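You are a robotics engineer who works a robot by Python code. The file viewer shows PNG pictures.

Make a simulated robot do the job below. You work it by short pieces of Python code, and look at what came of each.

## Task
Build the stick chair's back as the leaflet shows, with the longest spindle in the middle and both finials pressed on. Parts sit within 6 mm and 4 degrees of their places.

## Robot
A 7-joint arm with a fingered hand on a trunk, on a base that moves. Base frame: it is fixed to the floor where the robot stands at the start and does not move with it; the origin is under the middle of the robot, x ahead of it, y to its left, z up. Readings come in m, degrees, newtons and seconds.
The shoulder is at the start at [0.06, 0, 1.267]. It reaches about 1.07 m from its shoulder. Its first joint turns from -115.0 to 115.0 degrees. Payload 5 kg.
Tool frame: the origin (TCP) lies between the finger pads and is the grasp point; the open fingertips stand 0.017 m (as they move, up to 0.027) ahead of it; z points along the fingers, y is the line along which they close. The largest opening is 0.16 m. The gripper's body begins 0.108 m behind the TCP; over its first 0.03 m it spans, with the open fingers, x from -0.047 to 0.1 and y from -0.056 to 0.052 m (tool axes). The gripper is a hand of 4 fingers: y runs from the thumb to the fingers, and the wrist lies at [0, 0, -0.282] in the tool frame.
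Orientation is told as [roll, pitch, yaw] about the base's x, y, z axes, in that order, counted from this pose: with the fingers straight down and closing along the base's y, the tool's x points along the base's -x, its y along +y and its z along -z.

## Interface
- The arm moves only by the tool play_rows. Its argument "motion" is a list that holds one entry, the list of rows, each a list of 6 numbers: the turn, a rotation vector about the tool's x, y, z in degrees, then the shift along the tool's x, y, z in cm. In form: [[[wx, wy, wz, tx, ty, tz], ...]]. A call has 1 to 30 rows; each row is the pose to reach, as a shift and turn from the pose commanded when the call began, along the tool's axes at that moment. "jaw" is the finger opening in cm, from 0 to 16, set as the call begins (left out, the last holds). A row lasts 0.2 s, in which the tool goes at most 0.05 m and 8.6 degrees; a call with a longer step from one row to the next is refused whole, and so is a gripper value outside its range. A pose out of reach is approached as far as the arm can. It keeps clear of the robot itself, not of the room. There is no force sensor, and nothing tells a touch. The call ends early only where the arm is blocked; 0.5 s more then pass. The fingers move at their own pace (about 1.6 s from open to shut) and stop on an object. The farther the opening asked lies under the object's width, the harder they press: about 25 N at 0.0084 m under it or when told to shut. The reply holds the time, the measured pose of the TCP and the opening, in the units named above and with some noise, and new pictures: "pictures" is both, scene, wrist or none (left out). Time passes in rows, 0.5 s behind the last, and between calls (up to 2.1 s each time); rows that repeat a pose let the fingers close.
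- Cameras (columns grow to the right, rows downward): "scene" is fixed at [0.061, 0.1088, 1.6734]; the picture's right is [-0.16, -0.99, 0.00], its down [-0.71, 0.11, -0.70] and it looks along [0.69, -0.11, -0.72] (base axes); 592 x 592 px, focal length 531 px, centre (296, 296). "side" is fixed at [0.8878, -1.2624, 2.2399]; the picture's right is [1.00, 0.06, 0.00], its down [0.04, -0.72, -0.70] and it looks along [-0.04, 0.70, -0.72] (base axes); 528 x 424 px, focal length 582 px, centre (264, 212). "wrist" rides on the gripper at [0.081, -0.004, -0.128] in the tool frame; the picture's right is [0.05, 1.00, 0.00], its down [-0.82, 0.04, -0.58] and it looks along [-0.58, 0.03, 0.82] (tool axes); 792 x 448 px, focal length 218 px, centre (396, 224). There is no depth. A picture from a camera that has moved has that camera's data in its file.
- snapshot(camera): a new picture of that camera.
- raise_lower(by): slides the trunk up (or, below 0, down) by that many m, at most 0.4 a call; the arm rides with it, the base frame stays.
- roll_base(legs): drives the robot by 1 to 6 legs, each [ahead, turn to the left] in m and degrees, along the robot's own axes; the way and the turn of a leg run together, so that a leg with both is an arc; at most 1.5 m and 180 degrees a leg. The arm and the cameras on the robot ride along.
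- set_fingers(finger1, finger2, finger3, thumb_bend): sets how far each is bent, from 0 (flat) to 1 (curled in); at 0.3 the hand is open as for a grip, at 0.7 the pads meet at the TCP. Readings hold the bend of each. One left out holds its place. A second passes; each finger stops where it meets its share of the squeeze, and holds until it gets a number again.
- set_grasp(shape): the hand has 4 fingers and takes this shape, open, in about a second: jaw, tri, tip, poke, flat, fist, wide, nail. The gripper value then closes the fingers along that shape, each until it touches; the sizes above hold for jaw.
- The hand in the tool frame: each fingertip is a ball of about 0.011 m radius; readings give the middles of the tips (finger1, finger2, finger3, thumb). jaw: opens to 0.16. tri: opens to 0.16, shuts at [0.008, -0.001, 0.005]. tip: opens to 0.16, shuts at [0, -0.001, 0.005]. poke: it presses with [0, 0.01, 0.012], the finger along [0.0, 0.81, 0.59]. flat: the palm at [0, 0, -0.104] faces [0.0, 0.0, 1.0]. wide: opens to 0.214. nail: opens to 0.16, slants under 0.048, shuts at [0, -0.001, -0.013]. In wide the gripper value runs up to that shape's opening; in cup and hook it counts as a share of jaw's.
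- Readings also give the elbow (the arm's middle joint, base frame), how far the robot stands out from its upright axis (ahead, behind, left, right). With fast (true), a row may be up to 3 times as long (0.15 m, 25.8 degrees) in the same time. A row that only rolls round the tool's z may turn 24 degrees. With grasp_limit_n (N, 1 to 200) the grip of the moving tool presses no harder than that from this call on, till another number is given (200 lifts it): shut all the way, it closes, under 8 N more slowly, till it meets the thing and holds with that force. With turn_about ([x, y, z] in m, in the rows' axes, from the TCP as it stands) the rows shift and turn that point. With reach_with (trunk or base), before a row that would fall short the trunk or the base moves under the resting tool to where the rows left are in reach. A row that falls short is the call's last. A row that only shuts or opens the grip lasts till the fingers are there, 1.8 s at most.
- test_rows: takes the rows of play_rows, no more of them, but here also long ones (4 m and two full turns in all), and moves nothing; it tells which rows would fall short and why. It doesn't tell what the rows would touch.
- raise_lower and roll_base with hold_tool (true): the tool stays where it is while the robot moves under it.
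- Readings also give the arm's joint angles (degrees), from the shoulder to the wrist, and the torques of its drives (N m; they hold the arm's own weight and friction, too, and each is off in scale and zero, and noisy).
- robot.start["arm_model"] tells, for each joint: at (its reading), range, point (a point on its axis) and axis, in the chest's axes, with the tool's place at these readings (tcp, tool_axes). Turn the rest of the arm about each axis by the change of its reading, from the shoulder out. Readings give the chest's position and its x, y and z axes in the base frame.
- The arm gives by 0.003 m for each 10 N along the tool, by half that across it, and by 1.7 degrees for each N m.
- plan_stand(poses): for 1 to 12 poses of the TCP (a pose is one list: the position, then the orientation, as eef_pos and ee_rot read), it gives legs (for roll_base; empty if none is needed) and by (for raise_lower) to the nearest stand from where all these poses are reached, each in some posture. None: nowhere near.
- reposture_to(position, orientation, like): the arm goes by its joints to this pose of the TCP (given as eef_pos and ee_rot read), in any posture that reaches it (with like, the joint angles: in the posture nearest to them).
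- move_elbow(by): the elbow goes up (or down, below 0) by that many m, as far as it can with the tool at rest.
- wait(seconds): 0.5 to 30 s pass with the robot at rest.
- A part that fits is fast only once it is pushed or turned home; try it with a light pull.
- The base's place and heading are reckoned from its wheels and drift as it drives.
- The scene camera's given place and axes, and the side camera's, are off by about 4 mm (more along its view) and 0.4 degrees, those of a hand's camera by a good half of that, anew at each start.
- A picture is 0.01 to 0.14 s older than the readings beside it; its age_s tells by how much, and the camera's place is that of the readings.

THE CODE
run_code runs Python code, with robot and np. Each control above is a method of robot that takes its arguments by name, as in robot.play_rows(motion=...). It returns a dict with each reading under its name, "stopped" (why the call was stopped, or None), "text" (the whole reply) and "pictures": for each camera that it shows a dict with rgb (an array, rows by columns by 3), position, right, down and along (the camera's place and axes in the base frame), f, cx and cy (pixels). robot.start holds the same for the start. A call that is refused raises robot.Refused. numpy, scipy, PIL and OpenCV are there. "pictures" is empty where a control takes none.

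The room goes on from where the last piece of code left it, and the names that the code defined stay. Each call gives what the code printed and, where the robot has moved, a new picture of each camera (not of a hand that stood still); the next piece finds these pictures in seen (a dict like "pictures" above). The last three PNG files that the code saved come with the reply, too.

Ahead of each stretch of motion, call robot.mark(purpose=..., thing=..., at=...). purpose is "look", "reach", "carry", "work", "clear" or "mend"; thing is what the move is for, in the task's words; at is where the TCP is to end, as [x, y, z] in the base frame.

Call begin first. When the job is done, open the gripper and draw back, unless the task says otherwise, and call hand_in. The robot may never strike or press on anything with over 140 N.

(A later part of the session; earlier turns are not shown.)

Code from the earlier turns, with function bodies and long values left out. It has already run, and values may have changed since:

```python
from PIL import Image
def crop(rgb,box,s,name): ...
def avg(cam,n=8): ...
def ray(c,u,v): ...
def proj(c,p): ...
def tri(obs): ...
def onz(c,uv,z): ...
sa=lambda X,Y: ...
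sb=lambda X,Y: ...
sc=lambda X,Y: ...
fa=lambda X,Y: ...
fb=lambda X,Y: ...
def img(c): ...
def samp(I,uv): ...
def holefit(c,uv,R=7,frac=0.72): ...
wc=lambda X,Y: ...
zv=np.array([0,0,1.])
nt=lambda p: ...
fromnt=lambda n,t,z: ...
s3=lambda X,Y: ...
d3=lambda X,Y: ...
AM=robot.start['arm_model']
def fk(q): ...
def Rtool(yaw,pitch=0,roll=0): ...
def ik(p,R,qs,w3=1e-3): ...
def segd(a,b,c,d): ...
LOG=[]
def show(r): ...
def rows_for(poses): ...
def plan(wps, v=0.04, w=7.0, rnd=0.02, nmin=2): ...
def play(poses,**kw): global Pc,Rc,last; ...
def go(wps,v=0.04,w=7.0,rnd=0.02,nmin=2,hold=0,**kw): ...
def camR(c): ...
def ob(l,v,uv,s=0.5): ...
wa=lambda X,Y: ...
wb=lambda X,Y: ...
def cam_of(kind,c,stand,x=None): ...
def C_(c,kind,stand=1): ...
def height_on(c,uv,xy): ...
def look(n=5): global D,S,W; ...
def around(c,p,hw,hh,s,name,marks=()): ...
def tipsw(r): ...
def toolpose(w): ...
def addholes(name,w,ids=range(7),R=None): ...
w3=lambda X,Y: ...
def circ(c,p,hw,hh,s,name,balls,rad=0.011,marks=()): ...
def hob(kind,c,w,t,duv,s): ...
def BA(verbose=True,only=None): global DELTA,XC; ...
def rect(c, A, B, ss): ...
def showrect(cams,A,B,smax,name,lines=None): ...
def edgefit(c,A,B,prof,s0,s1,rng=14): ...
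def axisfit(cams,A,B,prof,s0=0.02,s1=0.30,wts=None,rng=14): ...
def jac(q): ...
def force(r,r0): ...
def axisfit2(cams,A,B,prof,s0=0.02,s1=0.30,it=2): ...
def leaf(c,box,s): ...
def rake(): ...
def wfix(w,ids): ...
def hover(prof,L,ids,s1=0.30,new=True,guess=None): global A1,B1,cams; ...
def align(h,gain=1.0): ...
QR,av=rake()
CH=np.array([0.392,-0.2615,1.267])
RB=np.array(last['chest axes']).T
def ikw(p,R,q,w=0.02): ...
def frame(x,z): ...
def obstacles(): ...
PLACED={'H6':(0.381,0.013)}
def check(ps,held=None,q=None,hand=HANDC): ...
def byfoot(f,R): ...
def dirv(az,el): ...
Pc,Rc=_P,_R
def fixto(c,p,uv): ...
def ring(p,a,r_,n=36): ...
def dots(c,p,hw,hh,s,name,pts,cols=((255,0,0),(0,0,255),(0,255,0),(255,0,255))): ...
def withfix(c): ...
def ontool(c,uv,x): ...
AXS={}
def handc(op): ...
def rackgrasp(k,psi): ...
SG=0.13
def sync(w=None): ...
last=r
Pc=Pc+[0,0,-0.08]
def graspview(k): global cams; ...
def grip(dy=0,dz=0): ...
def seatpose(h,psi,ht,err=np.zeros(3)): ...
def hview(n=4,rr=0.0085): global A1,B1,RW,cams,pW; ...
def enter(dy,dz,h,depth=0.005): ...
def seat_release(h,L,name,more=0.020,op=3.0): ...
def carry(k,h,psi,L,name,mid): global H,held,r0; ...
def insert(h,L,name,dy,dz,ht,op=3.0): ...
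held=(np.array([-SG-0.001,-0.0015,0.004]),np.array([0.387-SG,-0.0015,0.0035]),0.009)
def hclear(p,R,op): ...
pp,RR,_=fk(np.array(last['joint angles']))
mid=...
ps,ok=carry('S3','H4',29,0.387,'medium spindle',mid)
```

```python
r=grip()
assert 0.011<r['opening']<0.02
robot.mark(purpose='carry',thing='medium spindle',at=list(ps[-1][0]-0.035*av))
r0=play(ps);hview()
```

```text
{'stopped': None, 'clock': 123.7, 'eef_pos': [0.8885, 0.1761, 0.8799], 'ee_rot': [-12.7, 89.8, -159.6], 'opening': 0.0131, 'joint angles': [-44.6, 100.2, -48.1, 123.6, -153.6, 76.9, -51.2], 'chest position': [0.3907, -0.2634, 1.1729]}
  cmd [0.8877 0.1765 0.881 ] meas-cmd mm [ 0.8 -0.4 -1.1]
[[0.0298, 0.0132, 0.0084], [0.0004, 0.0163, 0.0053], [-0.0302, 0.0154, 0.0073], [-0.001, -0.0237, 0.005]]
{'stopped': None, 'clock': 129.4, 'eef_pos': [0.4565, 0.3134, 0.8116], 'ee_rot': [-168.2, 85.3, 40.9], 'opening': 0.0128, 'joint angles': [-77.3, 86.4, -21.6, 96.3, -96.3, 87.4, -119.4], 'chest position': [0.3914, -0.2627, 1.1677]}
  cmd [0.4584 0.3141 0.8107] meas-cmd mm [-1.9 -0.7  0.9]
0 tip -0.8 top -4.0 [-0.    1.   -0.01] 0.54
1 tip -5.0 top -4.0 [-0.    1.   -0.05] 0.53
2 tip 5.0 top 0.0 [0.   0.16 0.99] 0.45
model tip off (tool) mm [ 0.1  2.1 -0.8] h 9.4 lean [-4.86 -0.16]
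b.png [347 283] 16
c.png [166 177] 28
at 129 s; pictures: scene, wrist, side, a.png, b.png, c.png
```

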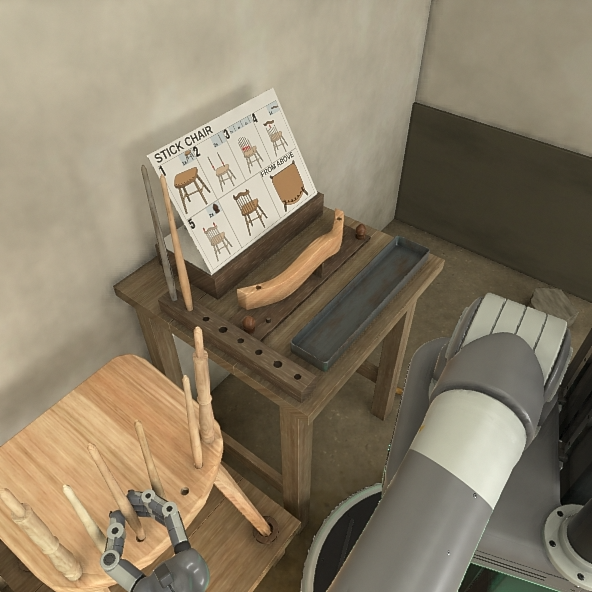

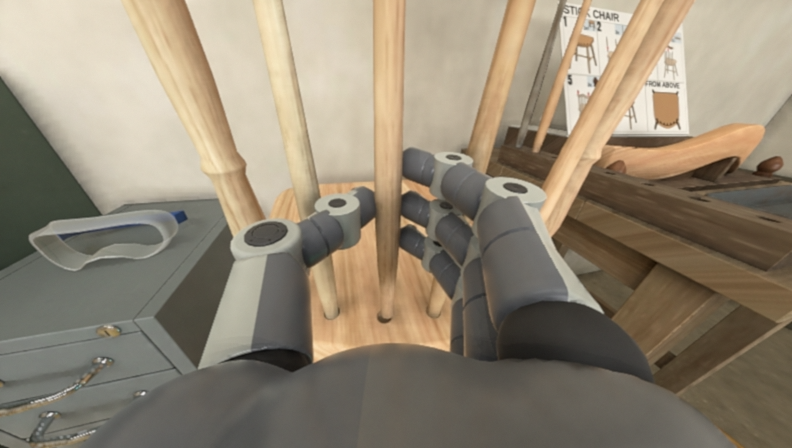

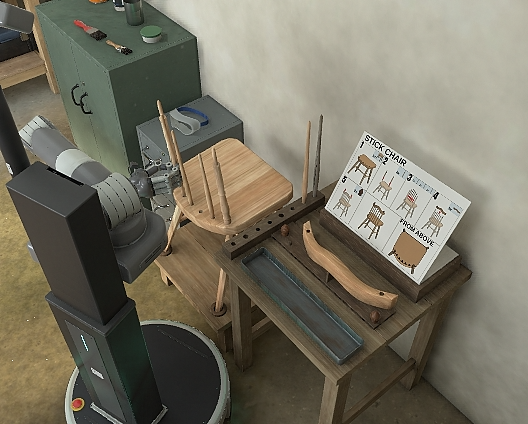

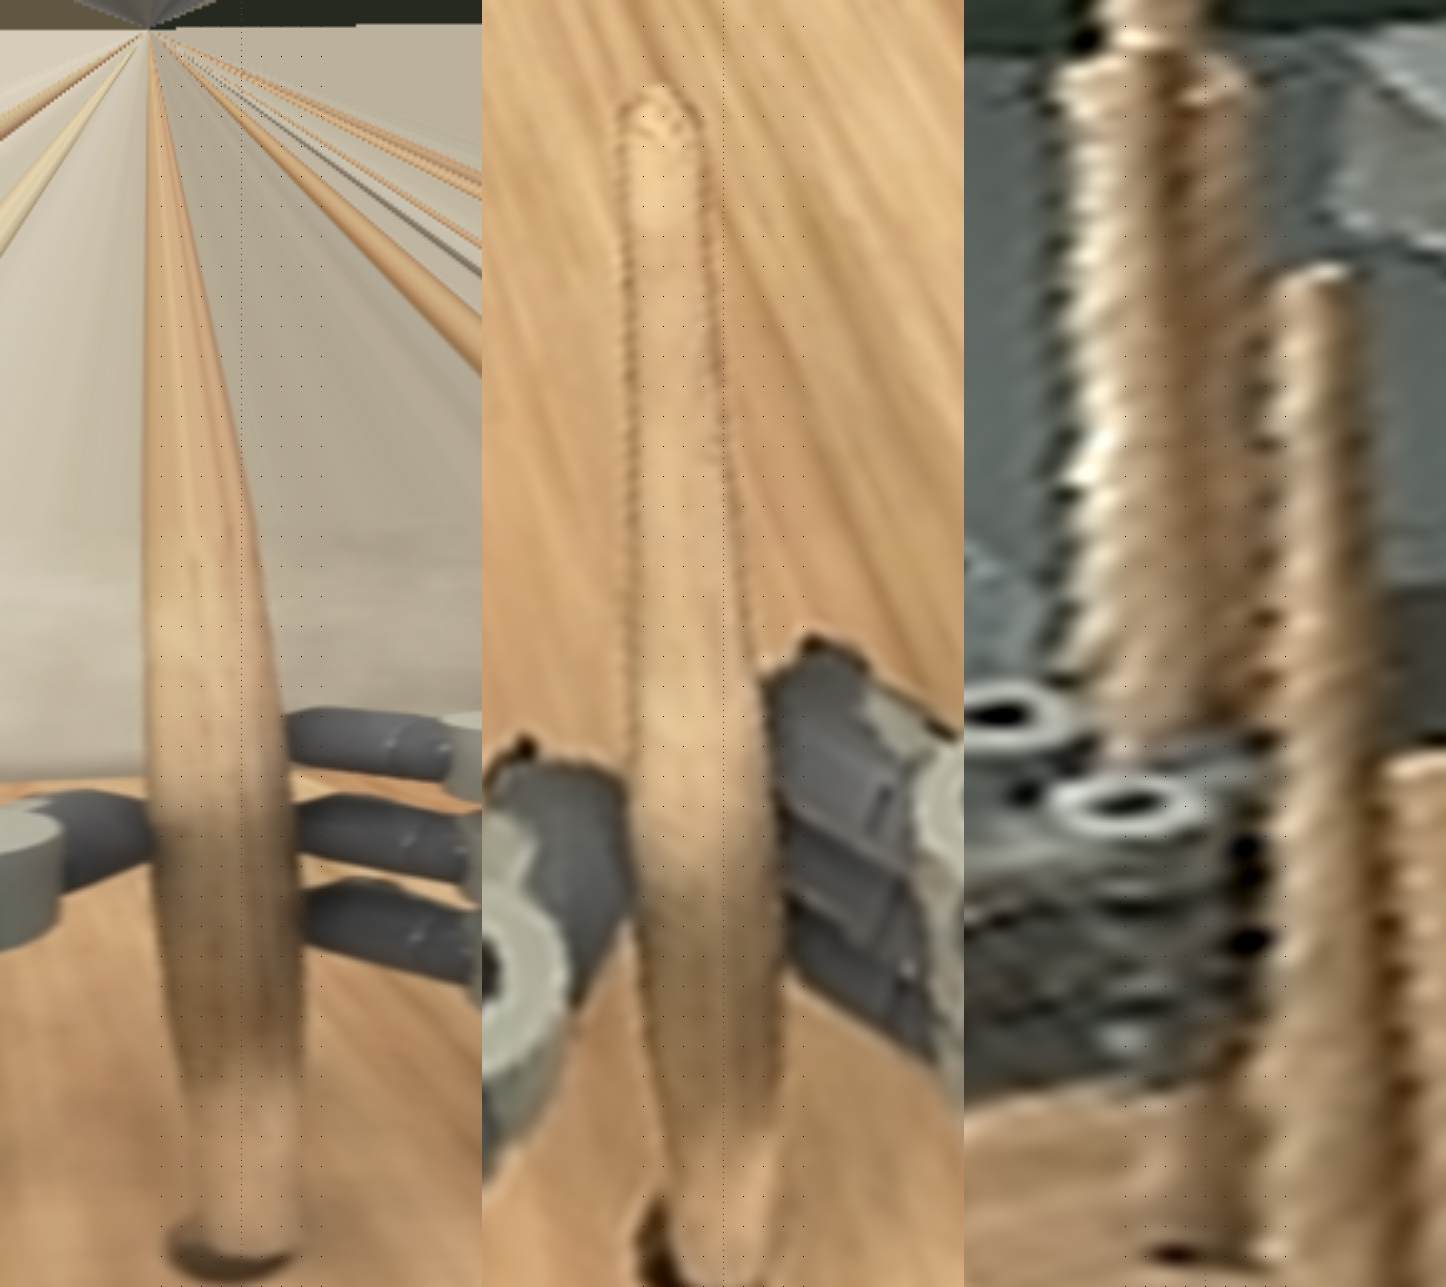

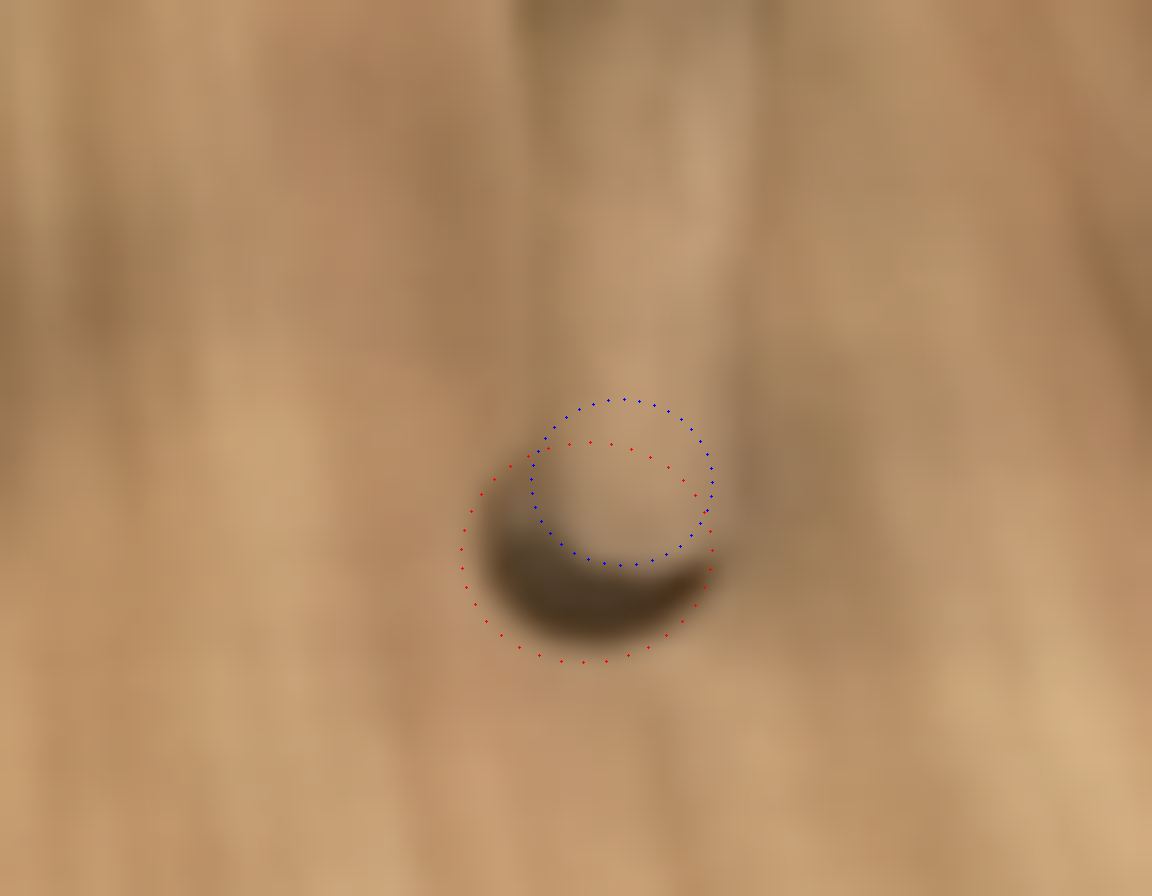

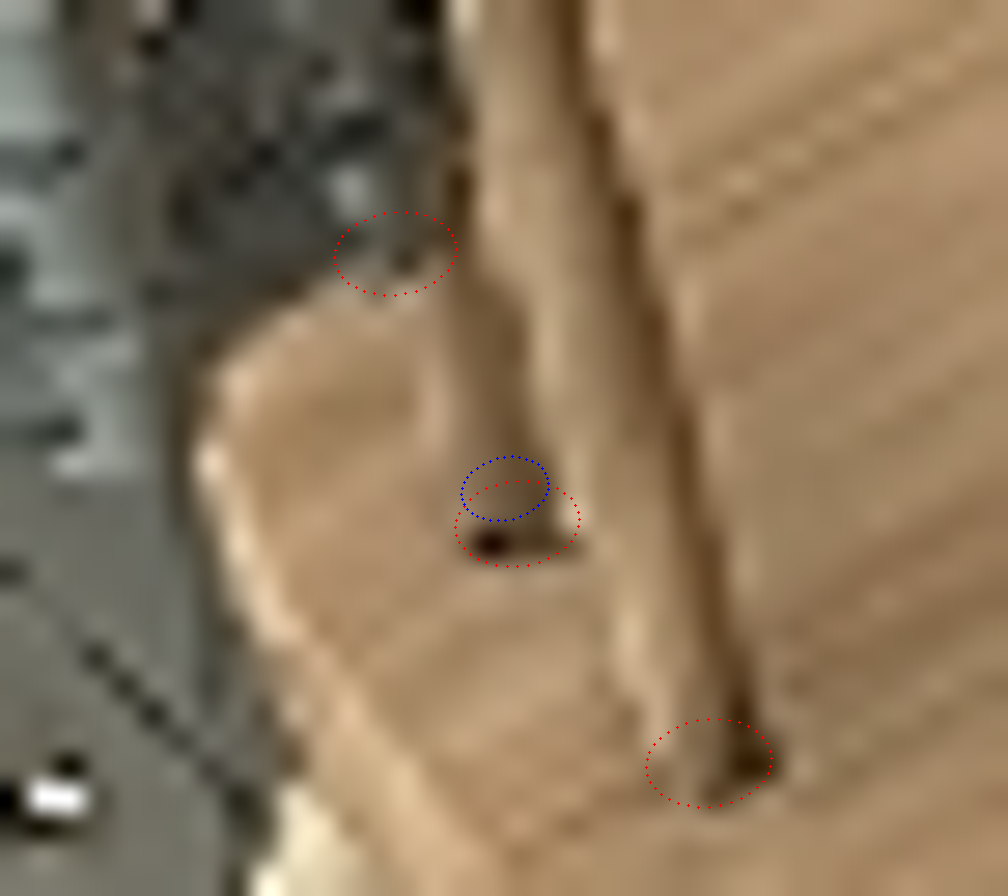

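```python
insert('H4',0.387,'medium spindle',-0.002,0.0013,0.0085,op=2.7)
print(last['opening'],last['fingertips'])
```

```text
{'stopped': None, 'clock': 130.6, 'eef_pos': [0.4573, 0.3163, 0.7965], 'ee_rot': [-167.6, 85.1, 41.7], 'opening': 0.0128, 'joint angles': [-76.8, 88.5, -21.5, 93.9, -96.0, 87.6, -119.6], 'chest position': [0.3914, -0.2625, 1.1677]}
  cmd [0.4595 0.3173 0.7964] meas-cmd mm [-2.2 -1.   0.1]
(array([ 1. ,  0.2, -0.2]), array([ 0.2, -0.3,  0.1,  0. ,  0.1, -0.1,  0. ])) [[0.0294, 0.0127, 0.0061], [-0.0004, 0.0144, 0.0061], [-0.0309, 0.0152, 0.0059], [-0.0003, -0.021, 0.0045]]
sunk 0.015100000000000002
t.png origin 349 281 scale 10
{'stopped': None, 'clock': 131.8, 'eef_pos': [0.4589, 0.3164, 0.7808], 'ee_rot': [-166.4, 84.9, 42.7], 'opening': 0.0127, 'joint angles': [-76.3, 91.2, -21.4, 90.8, -95.5, 88.3, -120.1], 'chest position': [0.3908, -0.2632, 1.167]}
  cmd [0.4607 0.3185 0.7765] meas-cmd mm [-1.8 -2.1  4.3]
(array([ 0.6,  1.5, 12.9]), array([ 0.2, -0.1,  0.1, -0.2,  0.1,  0.2, -0.1]))
Traceback (most recent call last):
  File "code65", line 1, in <module>
    insert('H4',0.387,'medium spindle',-0.002,0.0013,0.0085,op=2.7)
    ~~~~~~^^^^^^^^^^^^^^^^^^^^^^^^^^^^^^^^^^^^^^^^^^^^^^^^^^^^^^^^^
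  File "code55", line 7, in insert
    assert F[0][2]<8 and r['opening']>0.0105
           ^^^^^^^^^^^^^^^^^^^^^^^^^^^^^^^^^
AssertionError
at 132 s; pictures: scene, wrist, side, t.png
```

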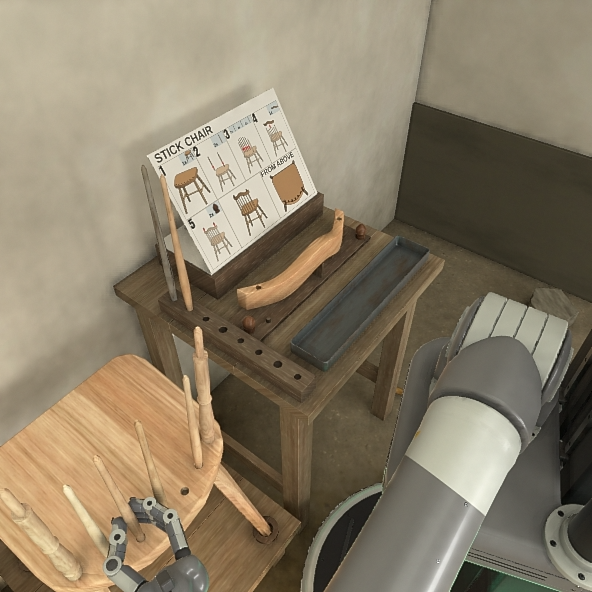

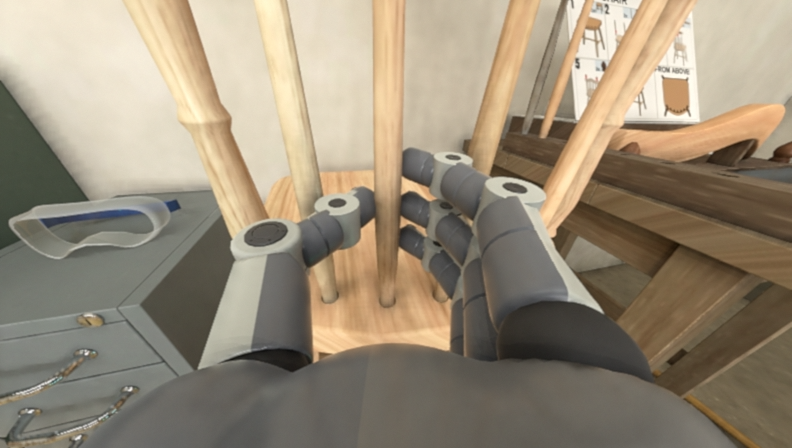

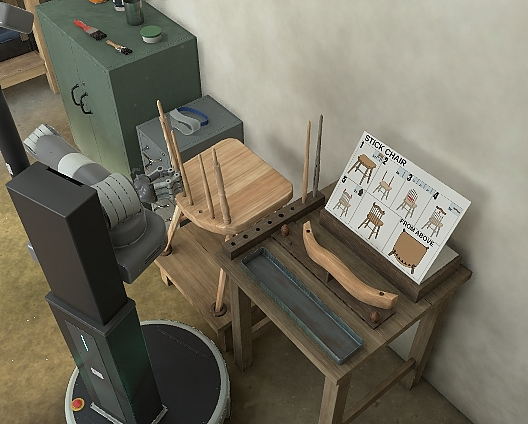

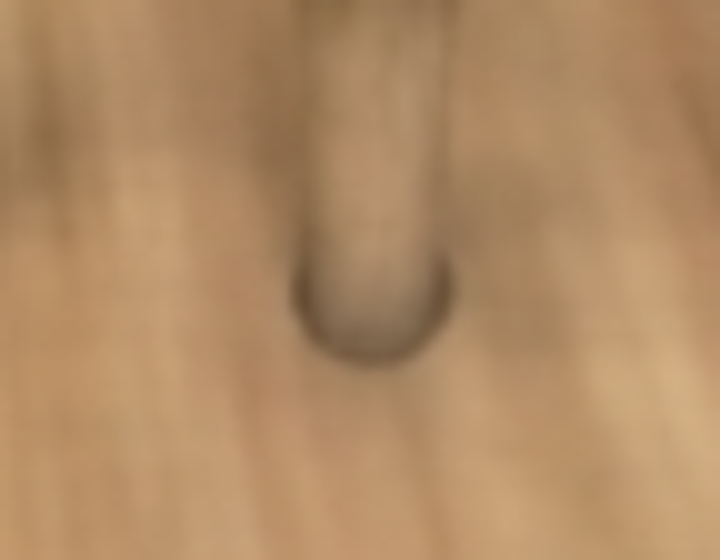

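```python
robot.mark(purpose='clear',thing='medium spindle',at=list(Pc-0.06*Rc[:,2]))
look(4);Sb,Db=S,D
play([(Pc+0.003*av,Rc)],jaw=2.7);PLACED['H4']=(0.387-0.03,0.008)
look(4)
for (P_,R_,r_) in LOG[-40:]:
    if 0.77<P_[2]<0.785: print(P_,r_['eef_pos'],r_['opening'],r_['joint torques'])
im=np.hstack([Sb['rgb'][440:560,60:160],S['rgb'][440:560,60:160]]);Image.fromarray(im.astype(np.uint8)).resize((1400,840),Image.BICUBIC).save('a.png')
```

```text
{'stopped': None, 'clock': 132.5, 'eef_pos': [0.4578, 0.3179, 0.7797], 'ee_rot': [-168.0, 85.3, 41.2], 'opening': 0.0162, 'joint angles': [-76.4, 90.9, -21.3, 91.2, -95.6, 87.9, -120.0], 'chest position': [0.3914, -0.2628, 1.1672]}
  cmd [0.4605 0.3184 0.7795] meas-cmd mm [-2.7 -0.5  0.2]
[0.6527 0.1662 0.772 ] [0.6508, 0.1659, 0.7722] 0.0087 [0.01, -25.99, 2.86, -4.72, -0.16, 0.68, -0.12]
[0.6527 0.1662 0.772 ] [0.6508, 0.166, 0.7721] 0.0539 [0.43, -25.95, 2.98, -4.8, -0.14, 0.73, -0.14]
[0.6569 0.1656 0.7729] [0.6572, 0.1654, 0.773] 0.0201 [-0.39, -26.3, 2.63, -5.04, -0.2, 0.89, -0.15]
[0.5872 0.2101 0.7768] [0.5859, 0.2097, 0.7767] 0.0136 [0.2, -21.16, -5.43, 2.06, 0.37, 1.72, -0.08]
[0.5872 0.2101 0.7768] [0.5859, 0.2098, 0.7768] 0.0295 [0.27, -20.91, -5.63, 1.26, 0.46, 1.67, -0.12]
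[0.4945 0.2721 0.7771] [0.4932, 0.2726, 0.7768] 0.0121 [0.19, -22.57, -5.32, 1.37, 0.34, 1.52, -0.2]
[0.4945 0.2721 0.7771] [0.4931, 0.2725, 0.7769] 0.0314 [0.09, -22.34, -5.79, 0.51, 0.17, 1.69, -0.18]
[0.4343 0.3679 0.7787] [0.4311, 0.3666, 0.7786] 0.0139 [0.43, -26.16, -7.14, -3.47, -0.66, 1.36, -0.08]
[0.4343 0.3679 0.7787] [0.431, 0.3668, 0.7789] 0.0296 [0.37, -25.61, -6.81, -3.0, -0.46, 1.38, -0.12]
[0.4607 0.3185 0.7765] [0.4589, 0.3164, 0.7808] 0.0127 [0.01, -20.85, -1.92, -2.61, -0.36, -1.06, -0.19]
[0.4605 0.3184 0.7795] [0.4578, 0.3179, 0.7797] 0.0162 [-0.62, -25.1, -6.54, -1.59, -0.52, 1.54, -0.18]
at 133 s; pictures: scene, wrist, side, a.png
```

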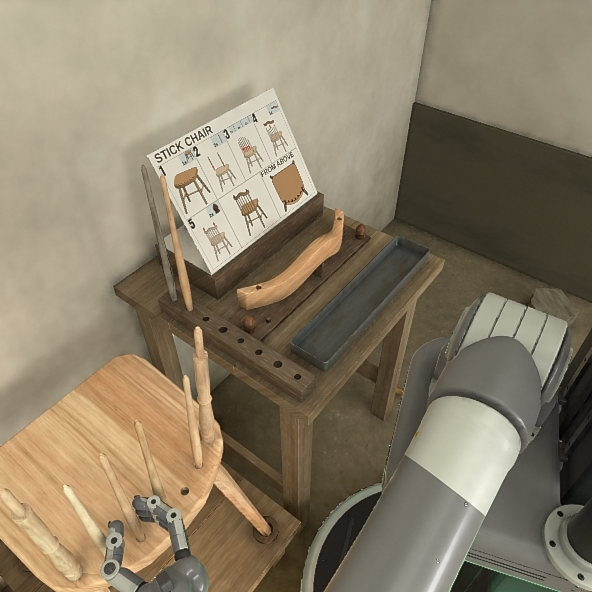

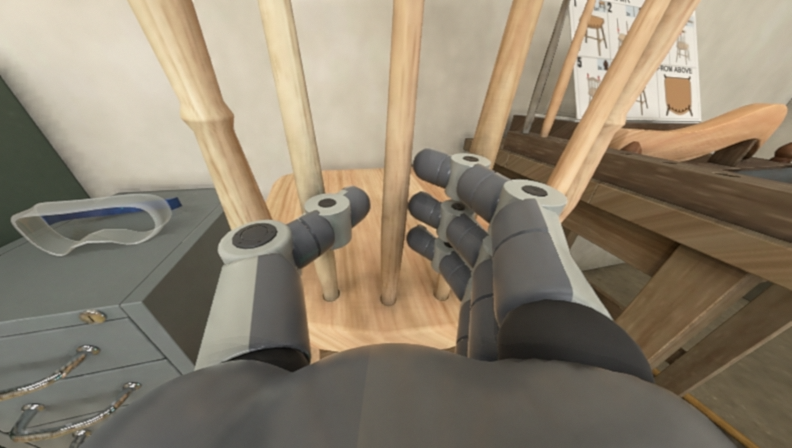

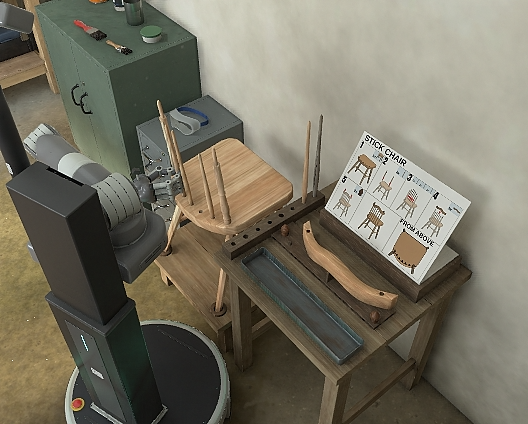

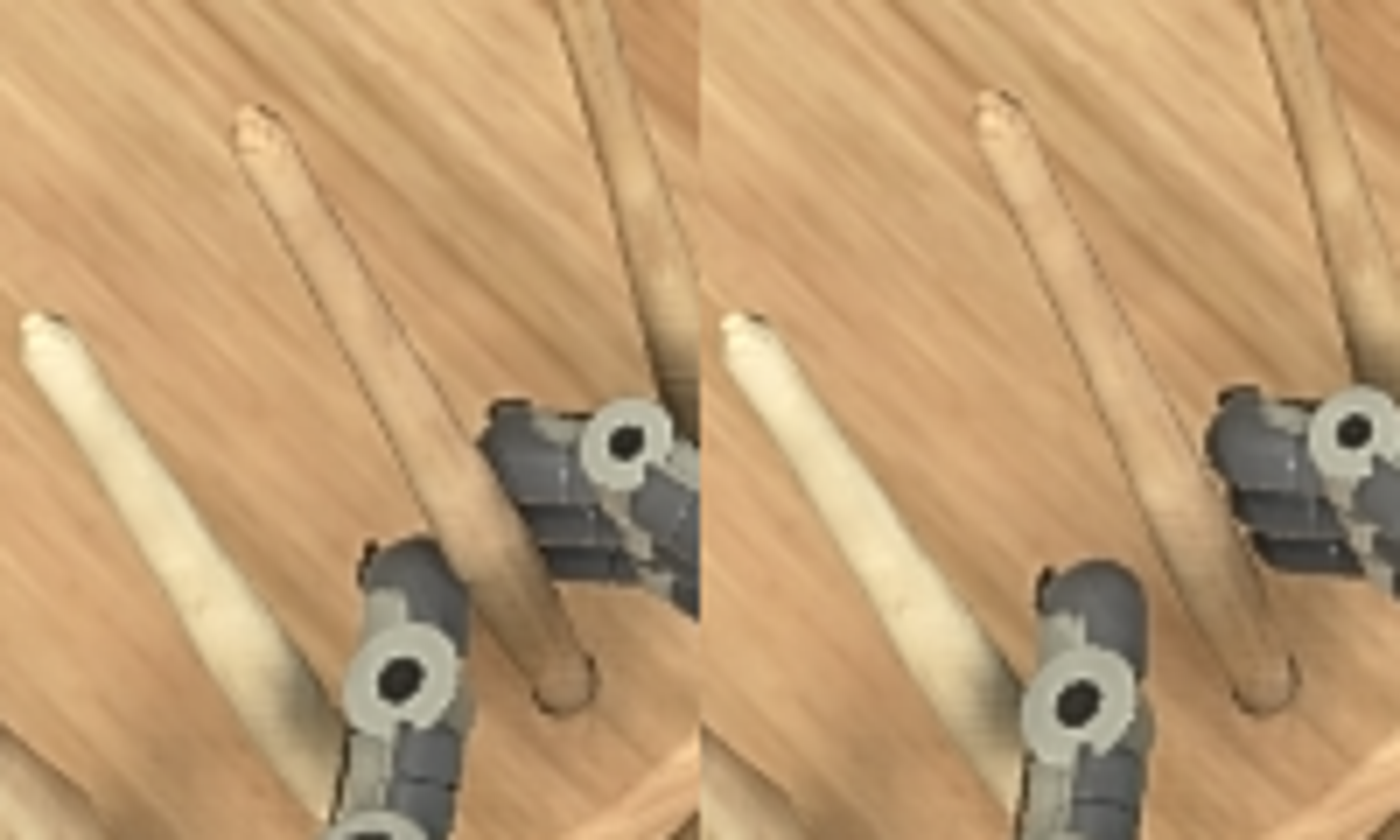

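```python
CH[2]=last['chest position'][2]
def armclear(q,ch=None):
    pts=fk(np.array(q))[2]@RB.T+(CH if ch is None else ch);O=obstacles();out={}
    for on,(a,b,r_) in O.items():
        d=min(segd(pts[3],pts[5],a,b)-0.062-r_,segd(pts[1],pts[3],a,b)-0.065-r_,segd(pts[5],pts[6],a,b)-0.055-r_)
        if d<0.08: out[on]=round(float(d)*1000)
    return out,nt(pts[3]).round(3),nt(pts[5]).round(3)
print(armclear([-44.6,100.2,-48.1,123.6,-153.6,76.9,-51.1],CH+[0,0,0.005]))
for psi in [28,33,38,43,48]:
    g,Rg=rackgrasp('S2',psi)
    q,e=ikw(g,Rg,np.array([-44.6,100.2,-48.1,123.6,-153.6,76.9,-51.1]),w=2);print(psi,q.round(),round(e,4),armclear(q),hclear(g,Rg,0.028))
print(AXS['S2'],nt(AXS['S2'][0]),nt(AXS['S2'][1]))
```

```text
({'H0': 59, 'H1': 57, 'H3': 73}, array([0.355, 0.115, 1.078]), array([0.49 , 0.429, 0.881]))
28 [ -41.   97.  -51.  118. -152.   70.  -54.] 0.0112 ({'H0': 18, 'H1': 20, 'H3': 47}, array([0.379, 0.124, 1.097]), array([0.537, 0.416, 0.884])) {'S2': 3.6, 'G': 31.0}
33 [ -41.   99.  -52.  118. -156.   73.  -52.] 0.0056 ({'H0': 25, 'H1': 27, 'H3': 51}, array([0.378, 0.127, 1.08 ]), array([0.535, 0.43 , 0.882])) {'S2': 3.6, 'G': 33.1}
38 [ -41.  102.  -53.  118. -159.   77.  -49.] 0.0093 ({'H0': 32, 'H1': 33, 'H3': 57}, array([0.377, 0.132, 1.062]), array([0.533, 0.445, 0.879])) {'S2': 3.6, 'G': 35.1}
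43 [ -41.  105.  -54.  118. -161.   81.  -47.] 0.0162 ({'H0': 39, 'H1': 40, 'H3': 62}, array([0.376, 0.138, 1.043]), array([0.532, 0.461, 0.877])) {'S2': 3.5, 'G': 36.7}
48 [ -40.  109.  -56.  117. -163.   86.  -45.] 0.0233 ({'H0': 45, 'H1': 46, 'H3': 69}, array([0.374, 0.146, 1.022]), array([0.532, 0.477, 0.874])) {'S2': 3.5, 'G': 34.6}
(array([0.9273, 0.2132, 0.751 ]), array([0.9298, 0.2131, 1.1381])) [0.822  0.4794 0.751 ] [0.8237 0.4812 1.1381]
at 133 s; pictures: none, as the robot has not moved
```

```python
g,Rg=rackgrasp('S2',37)
back=[(Pc-d*Rc[:,2],Rc) for d in (0.006,0.02)]
_P=Pc.copy();Pc=back[-1][0]
ps=back+plan([(_P-0.07*Rc[:,2]+[0,0,0.004],Rc),(fromnt(0.475,0.22,0.84),frame(zv,dirv(22,0))),(fromnt(0.50,0.37,0.875),frame(zv,dirv(20,0))),(fromnt(0.62,0.46,0.885),frame(zv,dirv(28,0))),(g-0.10*Rg[:,2],Rg),(g-0.04*Rg[:,2],Rg)],v=0.04,rnd=0.012)
Pc=_P
check(ps[:4],hand=handc(0.028));q=check(ps[4:],hand=handc(0.028),q=ikw(*ps[3],np.array(last['joint angles']))[0]);print(armclear(q))
print(robot.test_rows(motion=[rows_for(ps+[(g,Rg)])])['text'].split('fingertips')[0])
```

```text
n 4 q [ -80.   90.  -17.   91.  -95.   94. -124.] zmin 9 {('hand', 'H3'): (np.float64(0.011), 0), ('hand', 'H5'): (np.float64(0.008), 0), ('hand', 'H4'): (np.float64(0.005), 0)}
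n 17 q [ -44.  103.  -51.  123. -158.   80.  -48.] zmin 9 {('hand', 'H3'): (np.float64(0.033), 2), ('hand', 'H4'): (np.float64(0.039), 0), ('hand', 'H1'): (np.float64(0.045), 5), ('hand', 'H0'): (np.float64(0.037), 10), ('hand', 'S2'): (np.float64(0.026), 16)}
({'H0': 59, 'H1': 57, 'H3': 74}, array([0.358, 0.121, 1.059]), array([0.498, 0.446, 0.883]))
every row is in reach
at 133 s; pictures: scene, wrist, side
```

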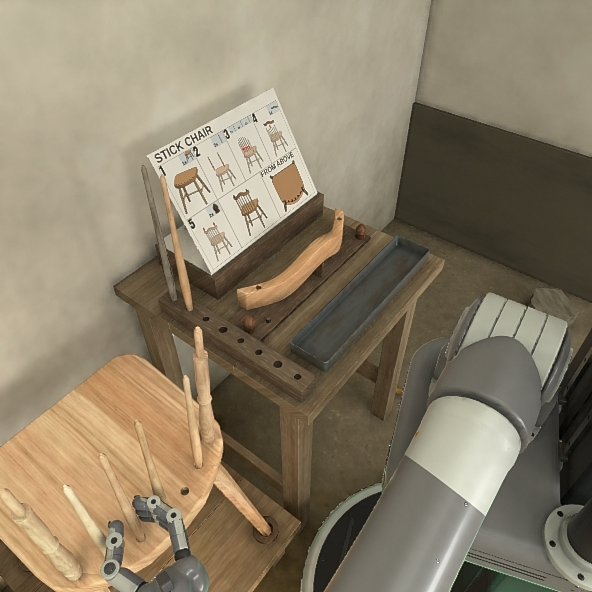

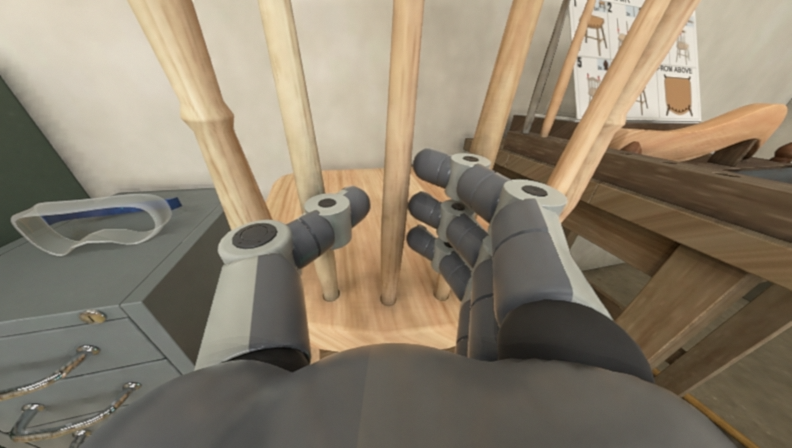

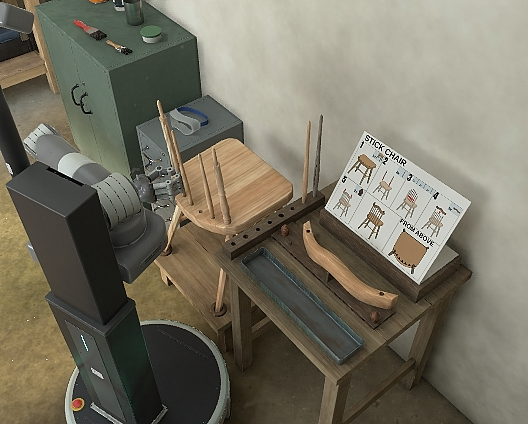

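```python
robot.mark(purpose='reach',thing='medium spindle',at=list(g))
r=play(ps);CH[2]=last['chest position'][2]
print(armclear(r['joint angles']))
q,e=ikw(g,Rg,np.array(r['joint angles']),w=0.3);print(q.round(),e,armclear(q))
graspview('S2')
```

```text
{'stopped': None, 'clock': 137.5, 'eef_pos': [0.8908, 0.1841, 0.8811], 'ee_rot': [-35.8, 89.4, -178.7], 'opening': 0.0286, 'joint angles': [-45.5, 104.6, -51.2, 123.3, -156.9, 78.3, -45.3], 'chest position': [0.3911, -0.2623, 1.1709]}
  cmd [0.8928 0.1853 0.8812] meas-cmd mm [-2.  -1.2 -0.1]
({'H0': 63, 'H1': 62}, array([0.348, 0.119, 1.049]), array([0.496, 0.446, 0.883]))
[ -41.  105.  -55.  117. -158.   75.  -46.] 0.00012803365432707427 ({'H0': 33, 'H1': 35, 'H3': 61}, array([0.372, 0.134, 1.052]), array([0.537, 0.45 , 0.882]))
axis in hand [ 1.8 -2.5 49.2]
0 -0.8 -1.2 [ 0.  1. -0.] 0.7
1 -2.0 0.5 [ 0.    0.87 -0.49] 0.56
2 0.8 -0.5 [0.   0.62 0.78] 0.6
None origin 285 57 scale 3
None origin 148 237 scale 7
None origin 264 157 scale 14
at 138 s; pictures: scene, wrist, side, a.png, b.png, c.png
```

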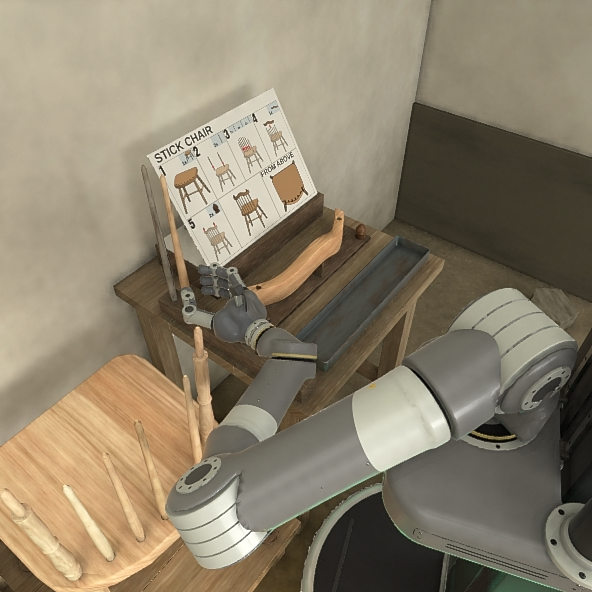

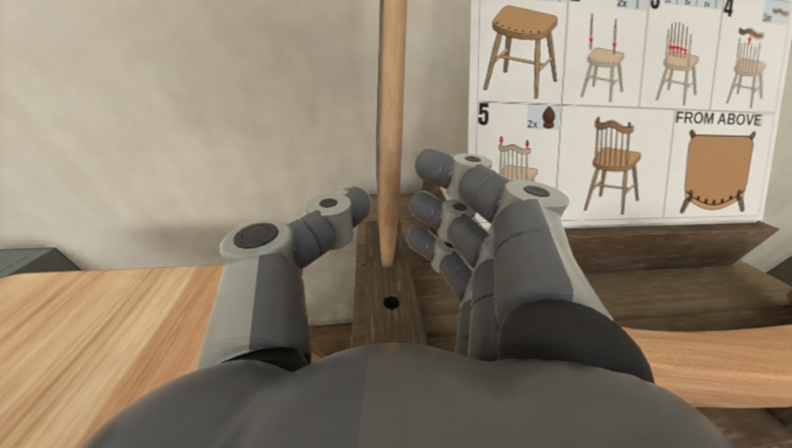

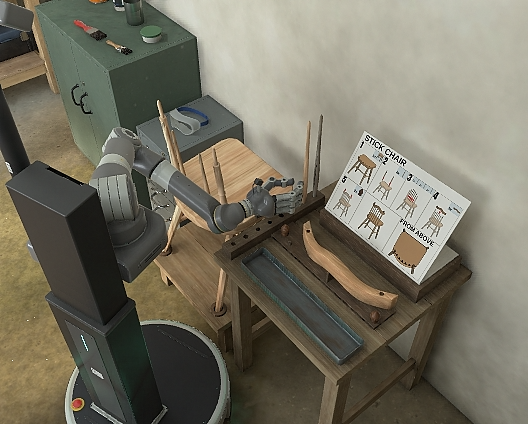

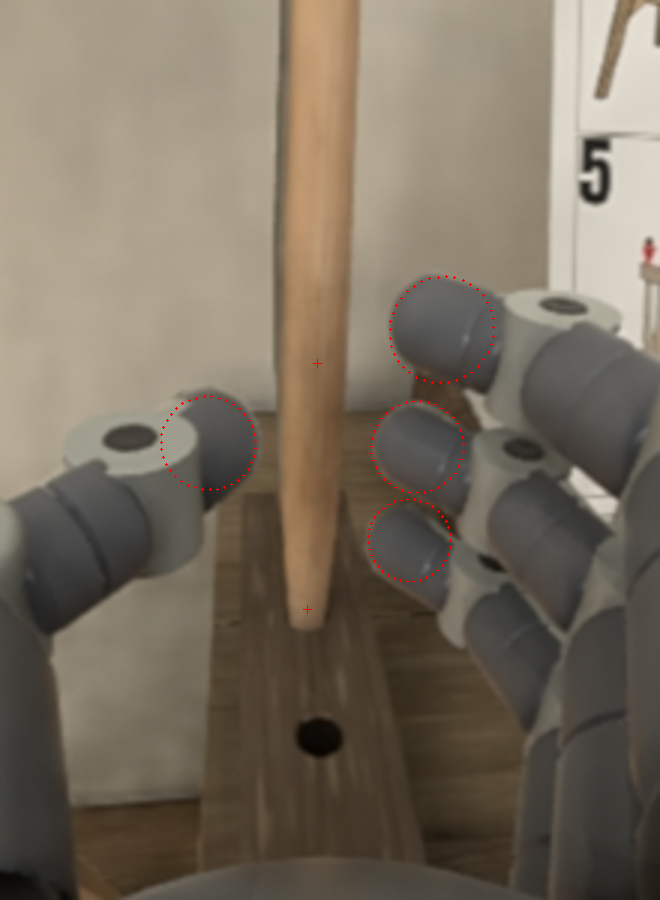

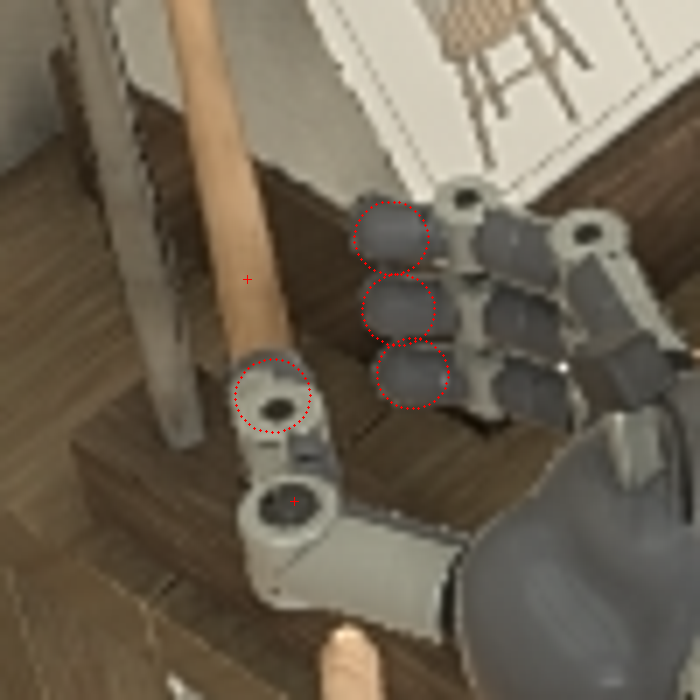

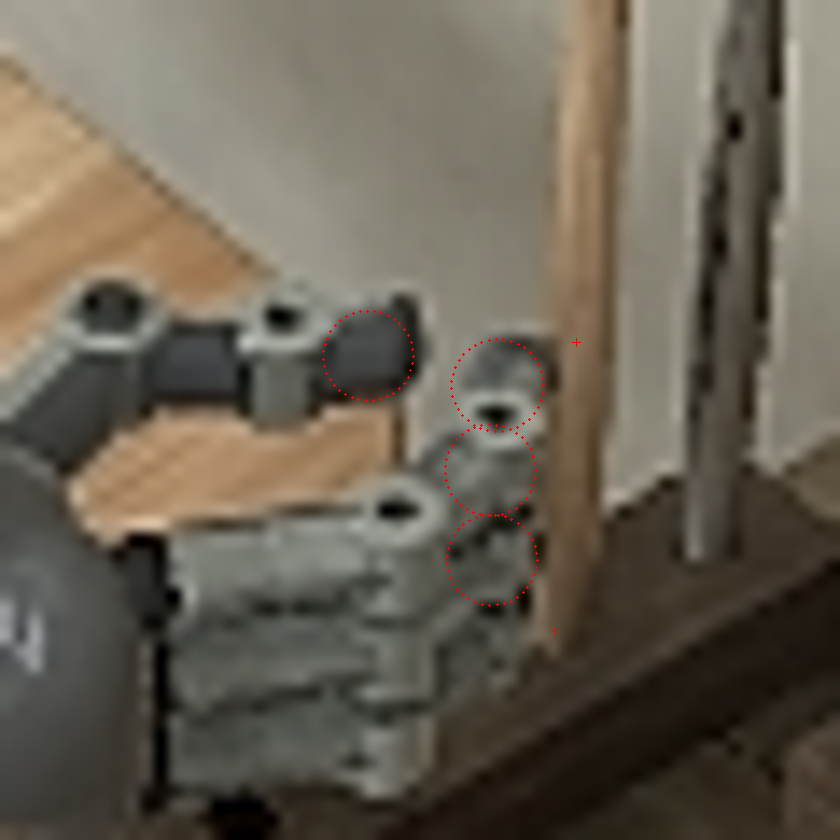

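```python
g2=g-0.001*Rg[:,1]+0.0015*Rg[:,2]
r=go([(g2,Rg)],v=0.025);print(armclear(r['joint angles']))
r=grip();assert 0.011<r['opening']<0.02
CH[2]=last['chest position'][2]
mid=[(fromnt(0.66,0.46,0.93),frame(zv,dirv(32,0))),(fromnt(0.52,0.41,0.925),frame(zv,dirv(30,0))),(fromnt(0.475,0.29,0.87),frame(av,dirv(42,0))),(fromnt(0.485,0.21,0.835),frame(av,dirv(52,0)))]
ps,ok=carry('S2','H2',53,0.387,'medium spindle',mid);print(ok,len(ps))
```

```text
{'stopped': None, 'clock': 138.8, 'eef_pos': [0.9233, 0.2116, 0.8821], 'ee_rot': [-35.4, 89.3, -178.6], 'opening': 0.0286, 'joint angles': [-41.6, 104.4, -54.7, 117.5, -158.4, 74.9, -45.6], 'chest position': [0.3911, -0.2623, 1.1709]}
  cmd [0.9254 0.2111 0.881 ] meas-cmd mm [-2.1  0.5  1.1]
({'H0': 32, 'H1': 35, 'H3': 61}, array([0.371, 0.133, 1.053]), array([0.538, 0.449, 0.884]))
{'stopped': None, 'clock': 139.8, 'eef_pos': [0.9236, 0.2121, 0.8818], 'ee_rot': [-35.2, 89.4, -178.3], 'opening': 0.0125, 'joint angles': [-41.6, 104.4, -54.7, 117.4, -158.4, 74.8, -45.6], 'chest position': [0.3912, -0.2622, 1.1709]}
  cmd [0.9254 0.2111 0.881 ] meas-cmd mm [-1.8  1.   0.8]
[[0.0294, 0.0145, 0.0062], [0.0002, 0.0157, 0.0075], [-0.0301, 0.0159, 0.0067], [-0.0003, -0.0212, 0.0043]]
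unreach 8 0.0027387212668690706
unreach 9 0.010561689610894171
unreach 10 0.014543550413994376
unreach 11 0.004770115038372454
n 21 q [ -68.   91.  -15.  123. -140.  107.  -89.] zmin 0.681 {('hand', 'G'): (np.float64(0.031), 0), ('arm', 'H0'): (np.float64(0.026), 0), ('arm', 'H1'): (np.float64(0.029), 0), ('held', 'G'): (np.float64(0.032), 0), ('hand', 'H0'): (np.float64(0.041), 8), ('hand', 'H1'): (np.float64(0.01), 20), ('hand', 'H3'): (np.float64(0.011), 20), ('held', 'H1'): (np.float64(0.039), 20), ('held', 'H3'): (np.float64(0.038), 20)}
would fall short: row 12, 13, 14, 15 (row 12: joint 4 at its end (1 is at the shoulder); short by 0.012 m and 0.0 degrees; another posture of the arm reaches the last pose; with reach_with the robot looks for a place from which the rows are in reach)

False 24
at 140 s; pictures: scene, wrist, side
```

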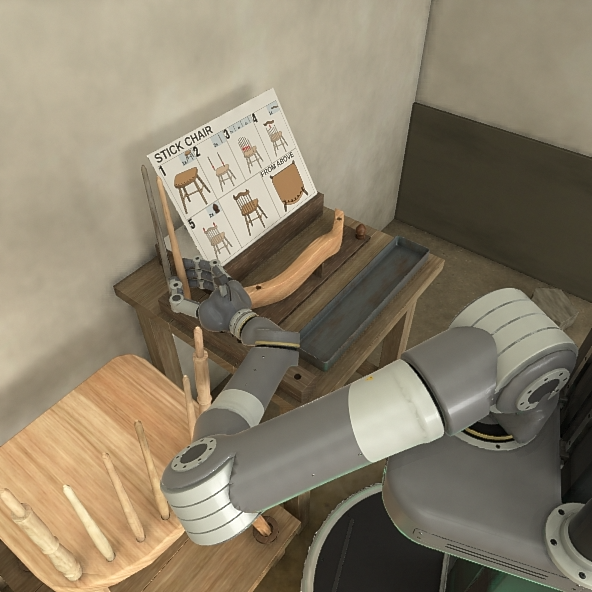

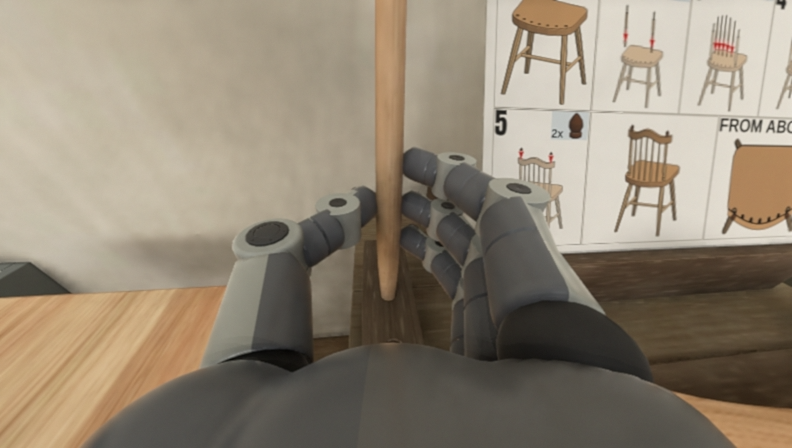

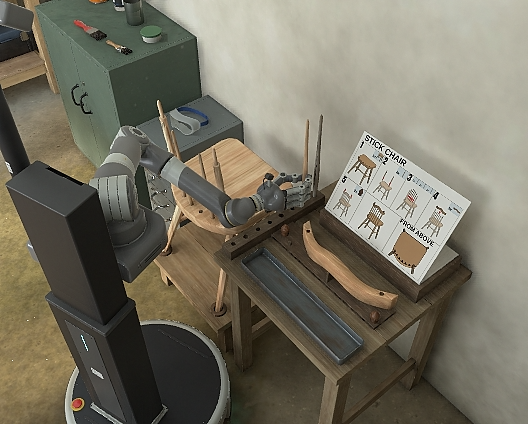

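```python
mid=[(fromnt(0.64,0.455,0.93),frame(zv,dirv(24,0))),(fromnt(0.53,0.40,0.92),frame(zv,dirv(16,0))),(fromnt(0.49,0.29,0.865),frame(av,dirv(28,0))),(fromnt(0.495,0.21,0.83),frame(av,dirv(46,0)))]
ps,ok=carry('S2','H2',53,0.387,'medium spindle',mid);print(ok,len(ps))
for p,R in ps: print(nt(p+R@held[0]).round(3),end=' ')
```

```text
n 21 q [ -81.   96.  -22.  123. -125.   90.  -78.] zmin 0.681 {('hand', 'G'): (np.float64(0.031), 0), ('arm', 'H0'): (np.float64(0.026), 0), ('arm', 'H1'): (np.float64(0.029), 0), ('held', 'G'): (np.float64(0.032), 0), ('hand', 'H0'): (np.float64(0.027), 9), ('hand', 'H1'): (np.float64(0.01), 20), ('held', 'H1'): (np.float64(0.039), 20), ('hand', 'H3'): (np.float64(0.011), 20), ('held', 'H3'): (np.float64(0.038), 20)}
every row is in reach

True 24
[0.823 0.478 0.755] [0.823 0.478 0.766] [0.823 0.478 0.78 ] [0.823 0.478 0.792] [0.816 0.477 0.796] [0.793 0.474 0.8  ] [0.76 0.47 0.8 ] [0.728 0.466 0.8  ] [0.695 0.462 0.799] [0.663 0.457 0.799] [0.632 0.449 0.798] [0.602 0.434 0.795] [0.573 0.42  0.792] [0.544 0.405 0.79 ] [0.529 0.381 0.779] [0.522 0.353 0.765] [0.515 0.325 0.752] [0.508 0.296 0.738] [0.507 0.266 0.725] [0.509 0.235 0.711] [0.514 0.209 0.699] [0.534 0.2   0.689] [0.557 0.196 0.683] [0.565 0.195 0.681]
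at 140 s; pictures: scene, wrist, side
```

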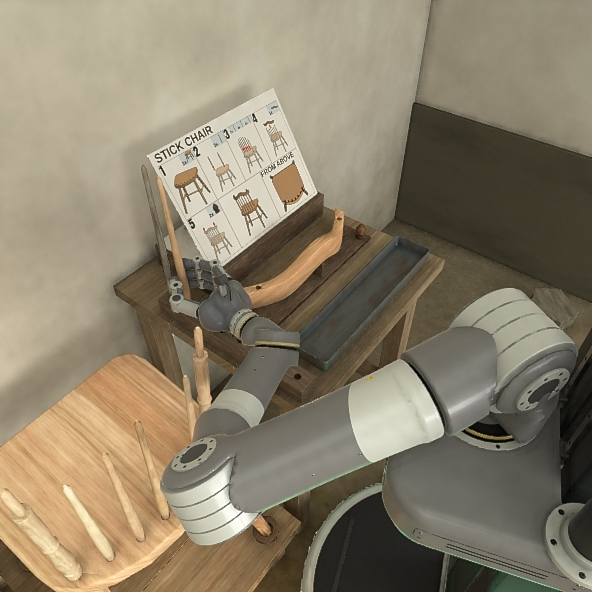

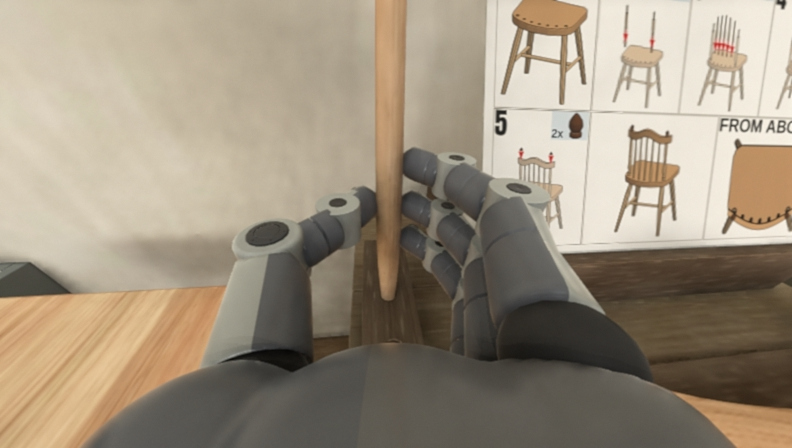

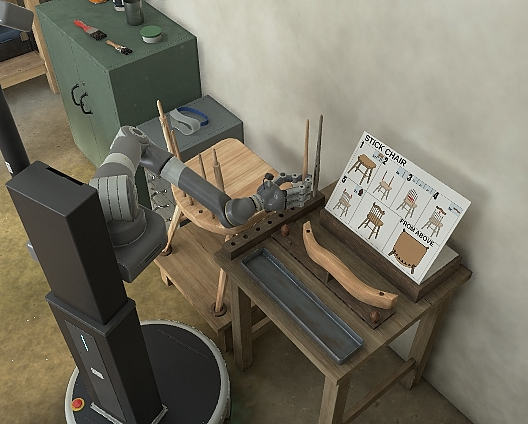

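```python
robot.mark(purpose='carry',thing='medium spindle',at=list(ps[-1][0]-0.033*av))
r0=play(ps);hview()
```

```text
{'stopped': None, 'clock': 145.1, 'eef_pos': [0.5343, 0.2314, 0.8108], 'ee_rot': [170.3, 85.1, 43.5], 'opening': 0.0119, 'joint angles': [-89.4, 99.4, -24.9, 122.4, -115.8, 79.1, -73.3], 'chest position': [0.3914, -0.2627, 1.1721]}
  cmd [0.5356 0.2331 0.8109] meas-cmd mm [-1.3 -1.7 -0.1]
0 tip -0.5 top -4.0 [-0.    1.   -0.01] 0.61
1 tip 0.0 top -0.5 [-0.    0.75 -0.67] 0.6
2 tip -1.0 top -4.0 [0.   0.57 0.82] 0.49
model tip off (tool) mm [ 0.2  1.2 -2.3] h 7.1 lean [-4.96 -0.01]
b.png [349 280] 16
c.png [182 193] 28
at 145 s; pictures: scene, wrist, side, a.png, b.png, c.png
```

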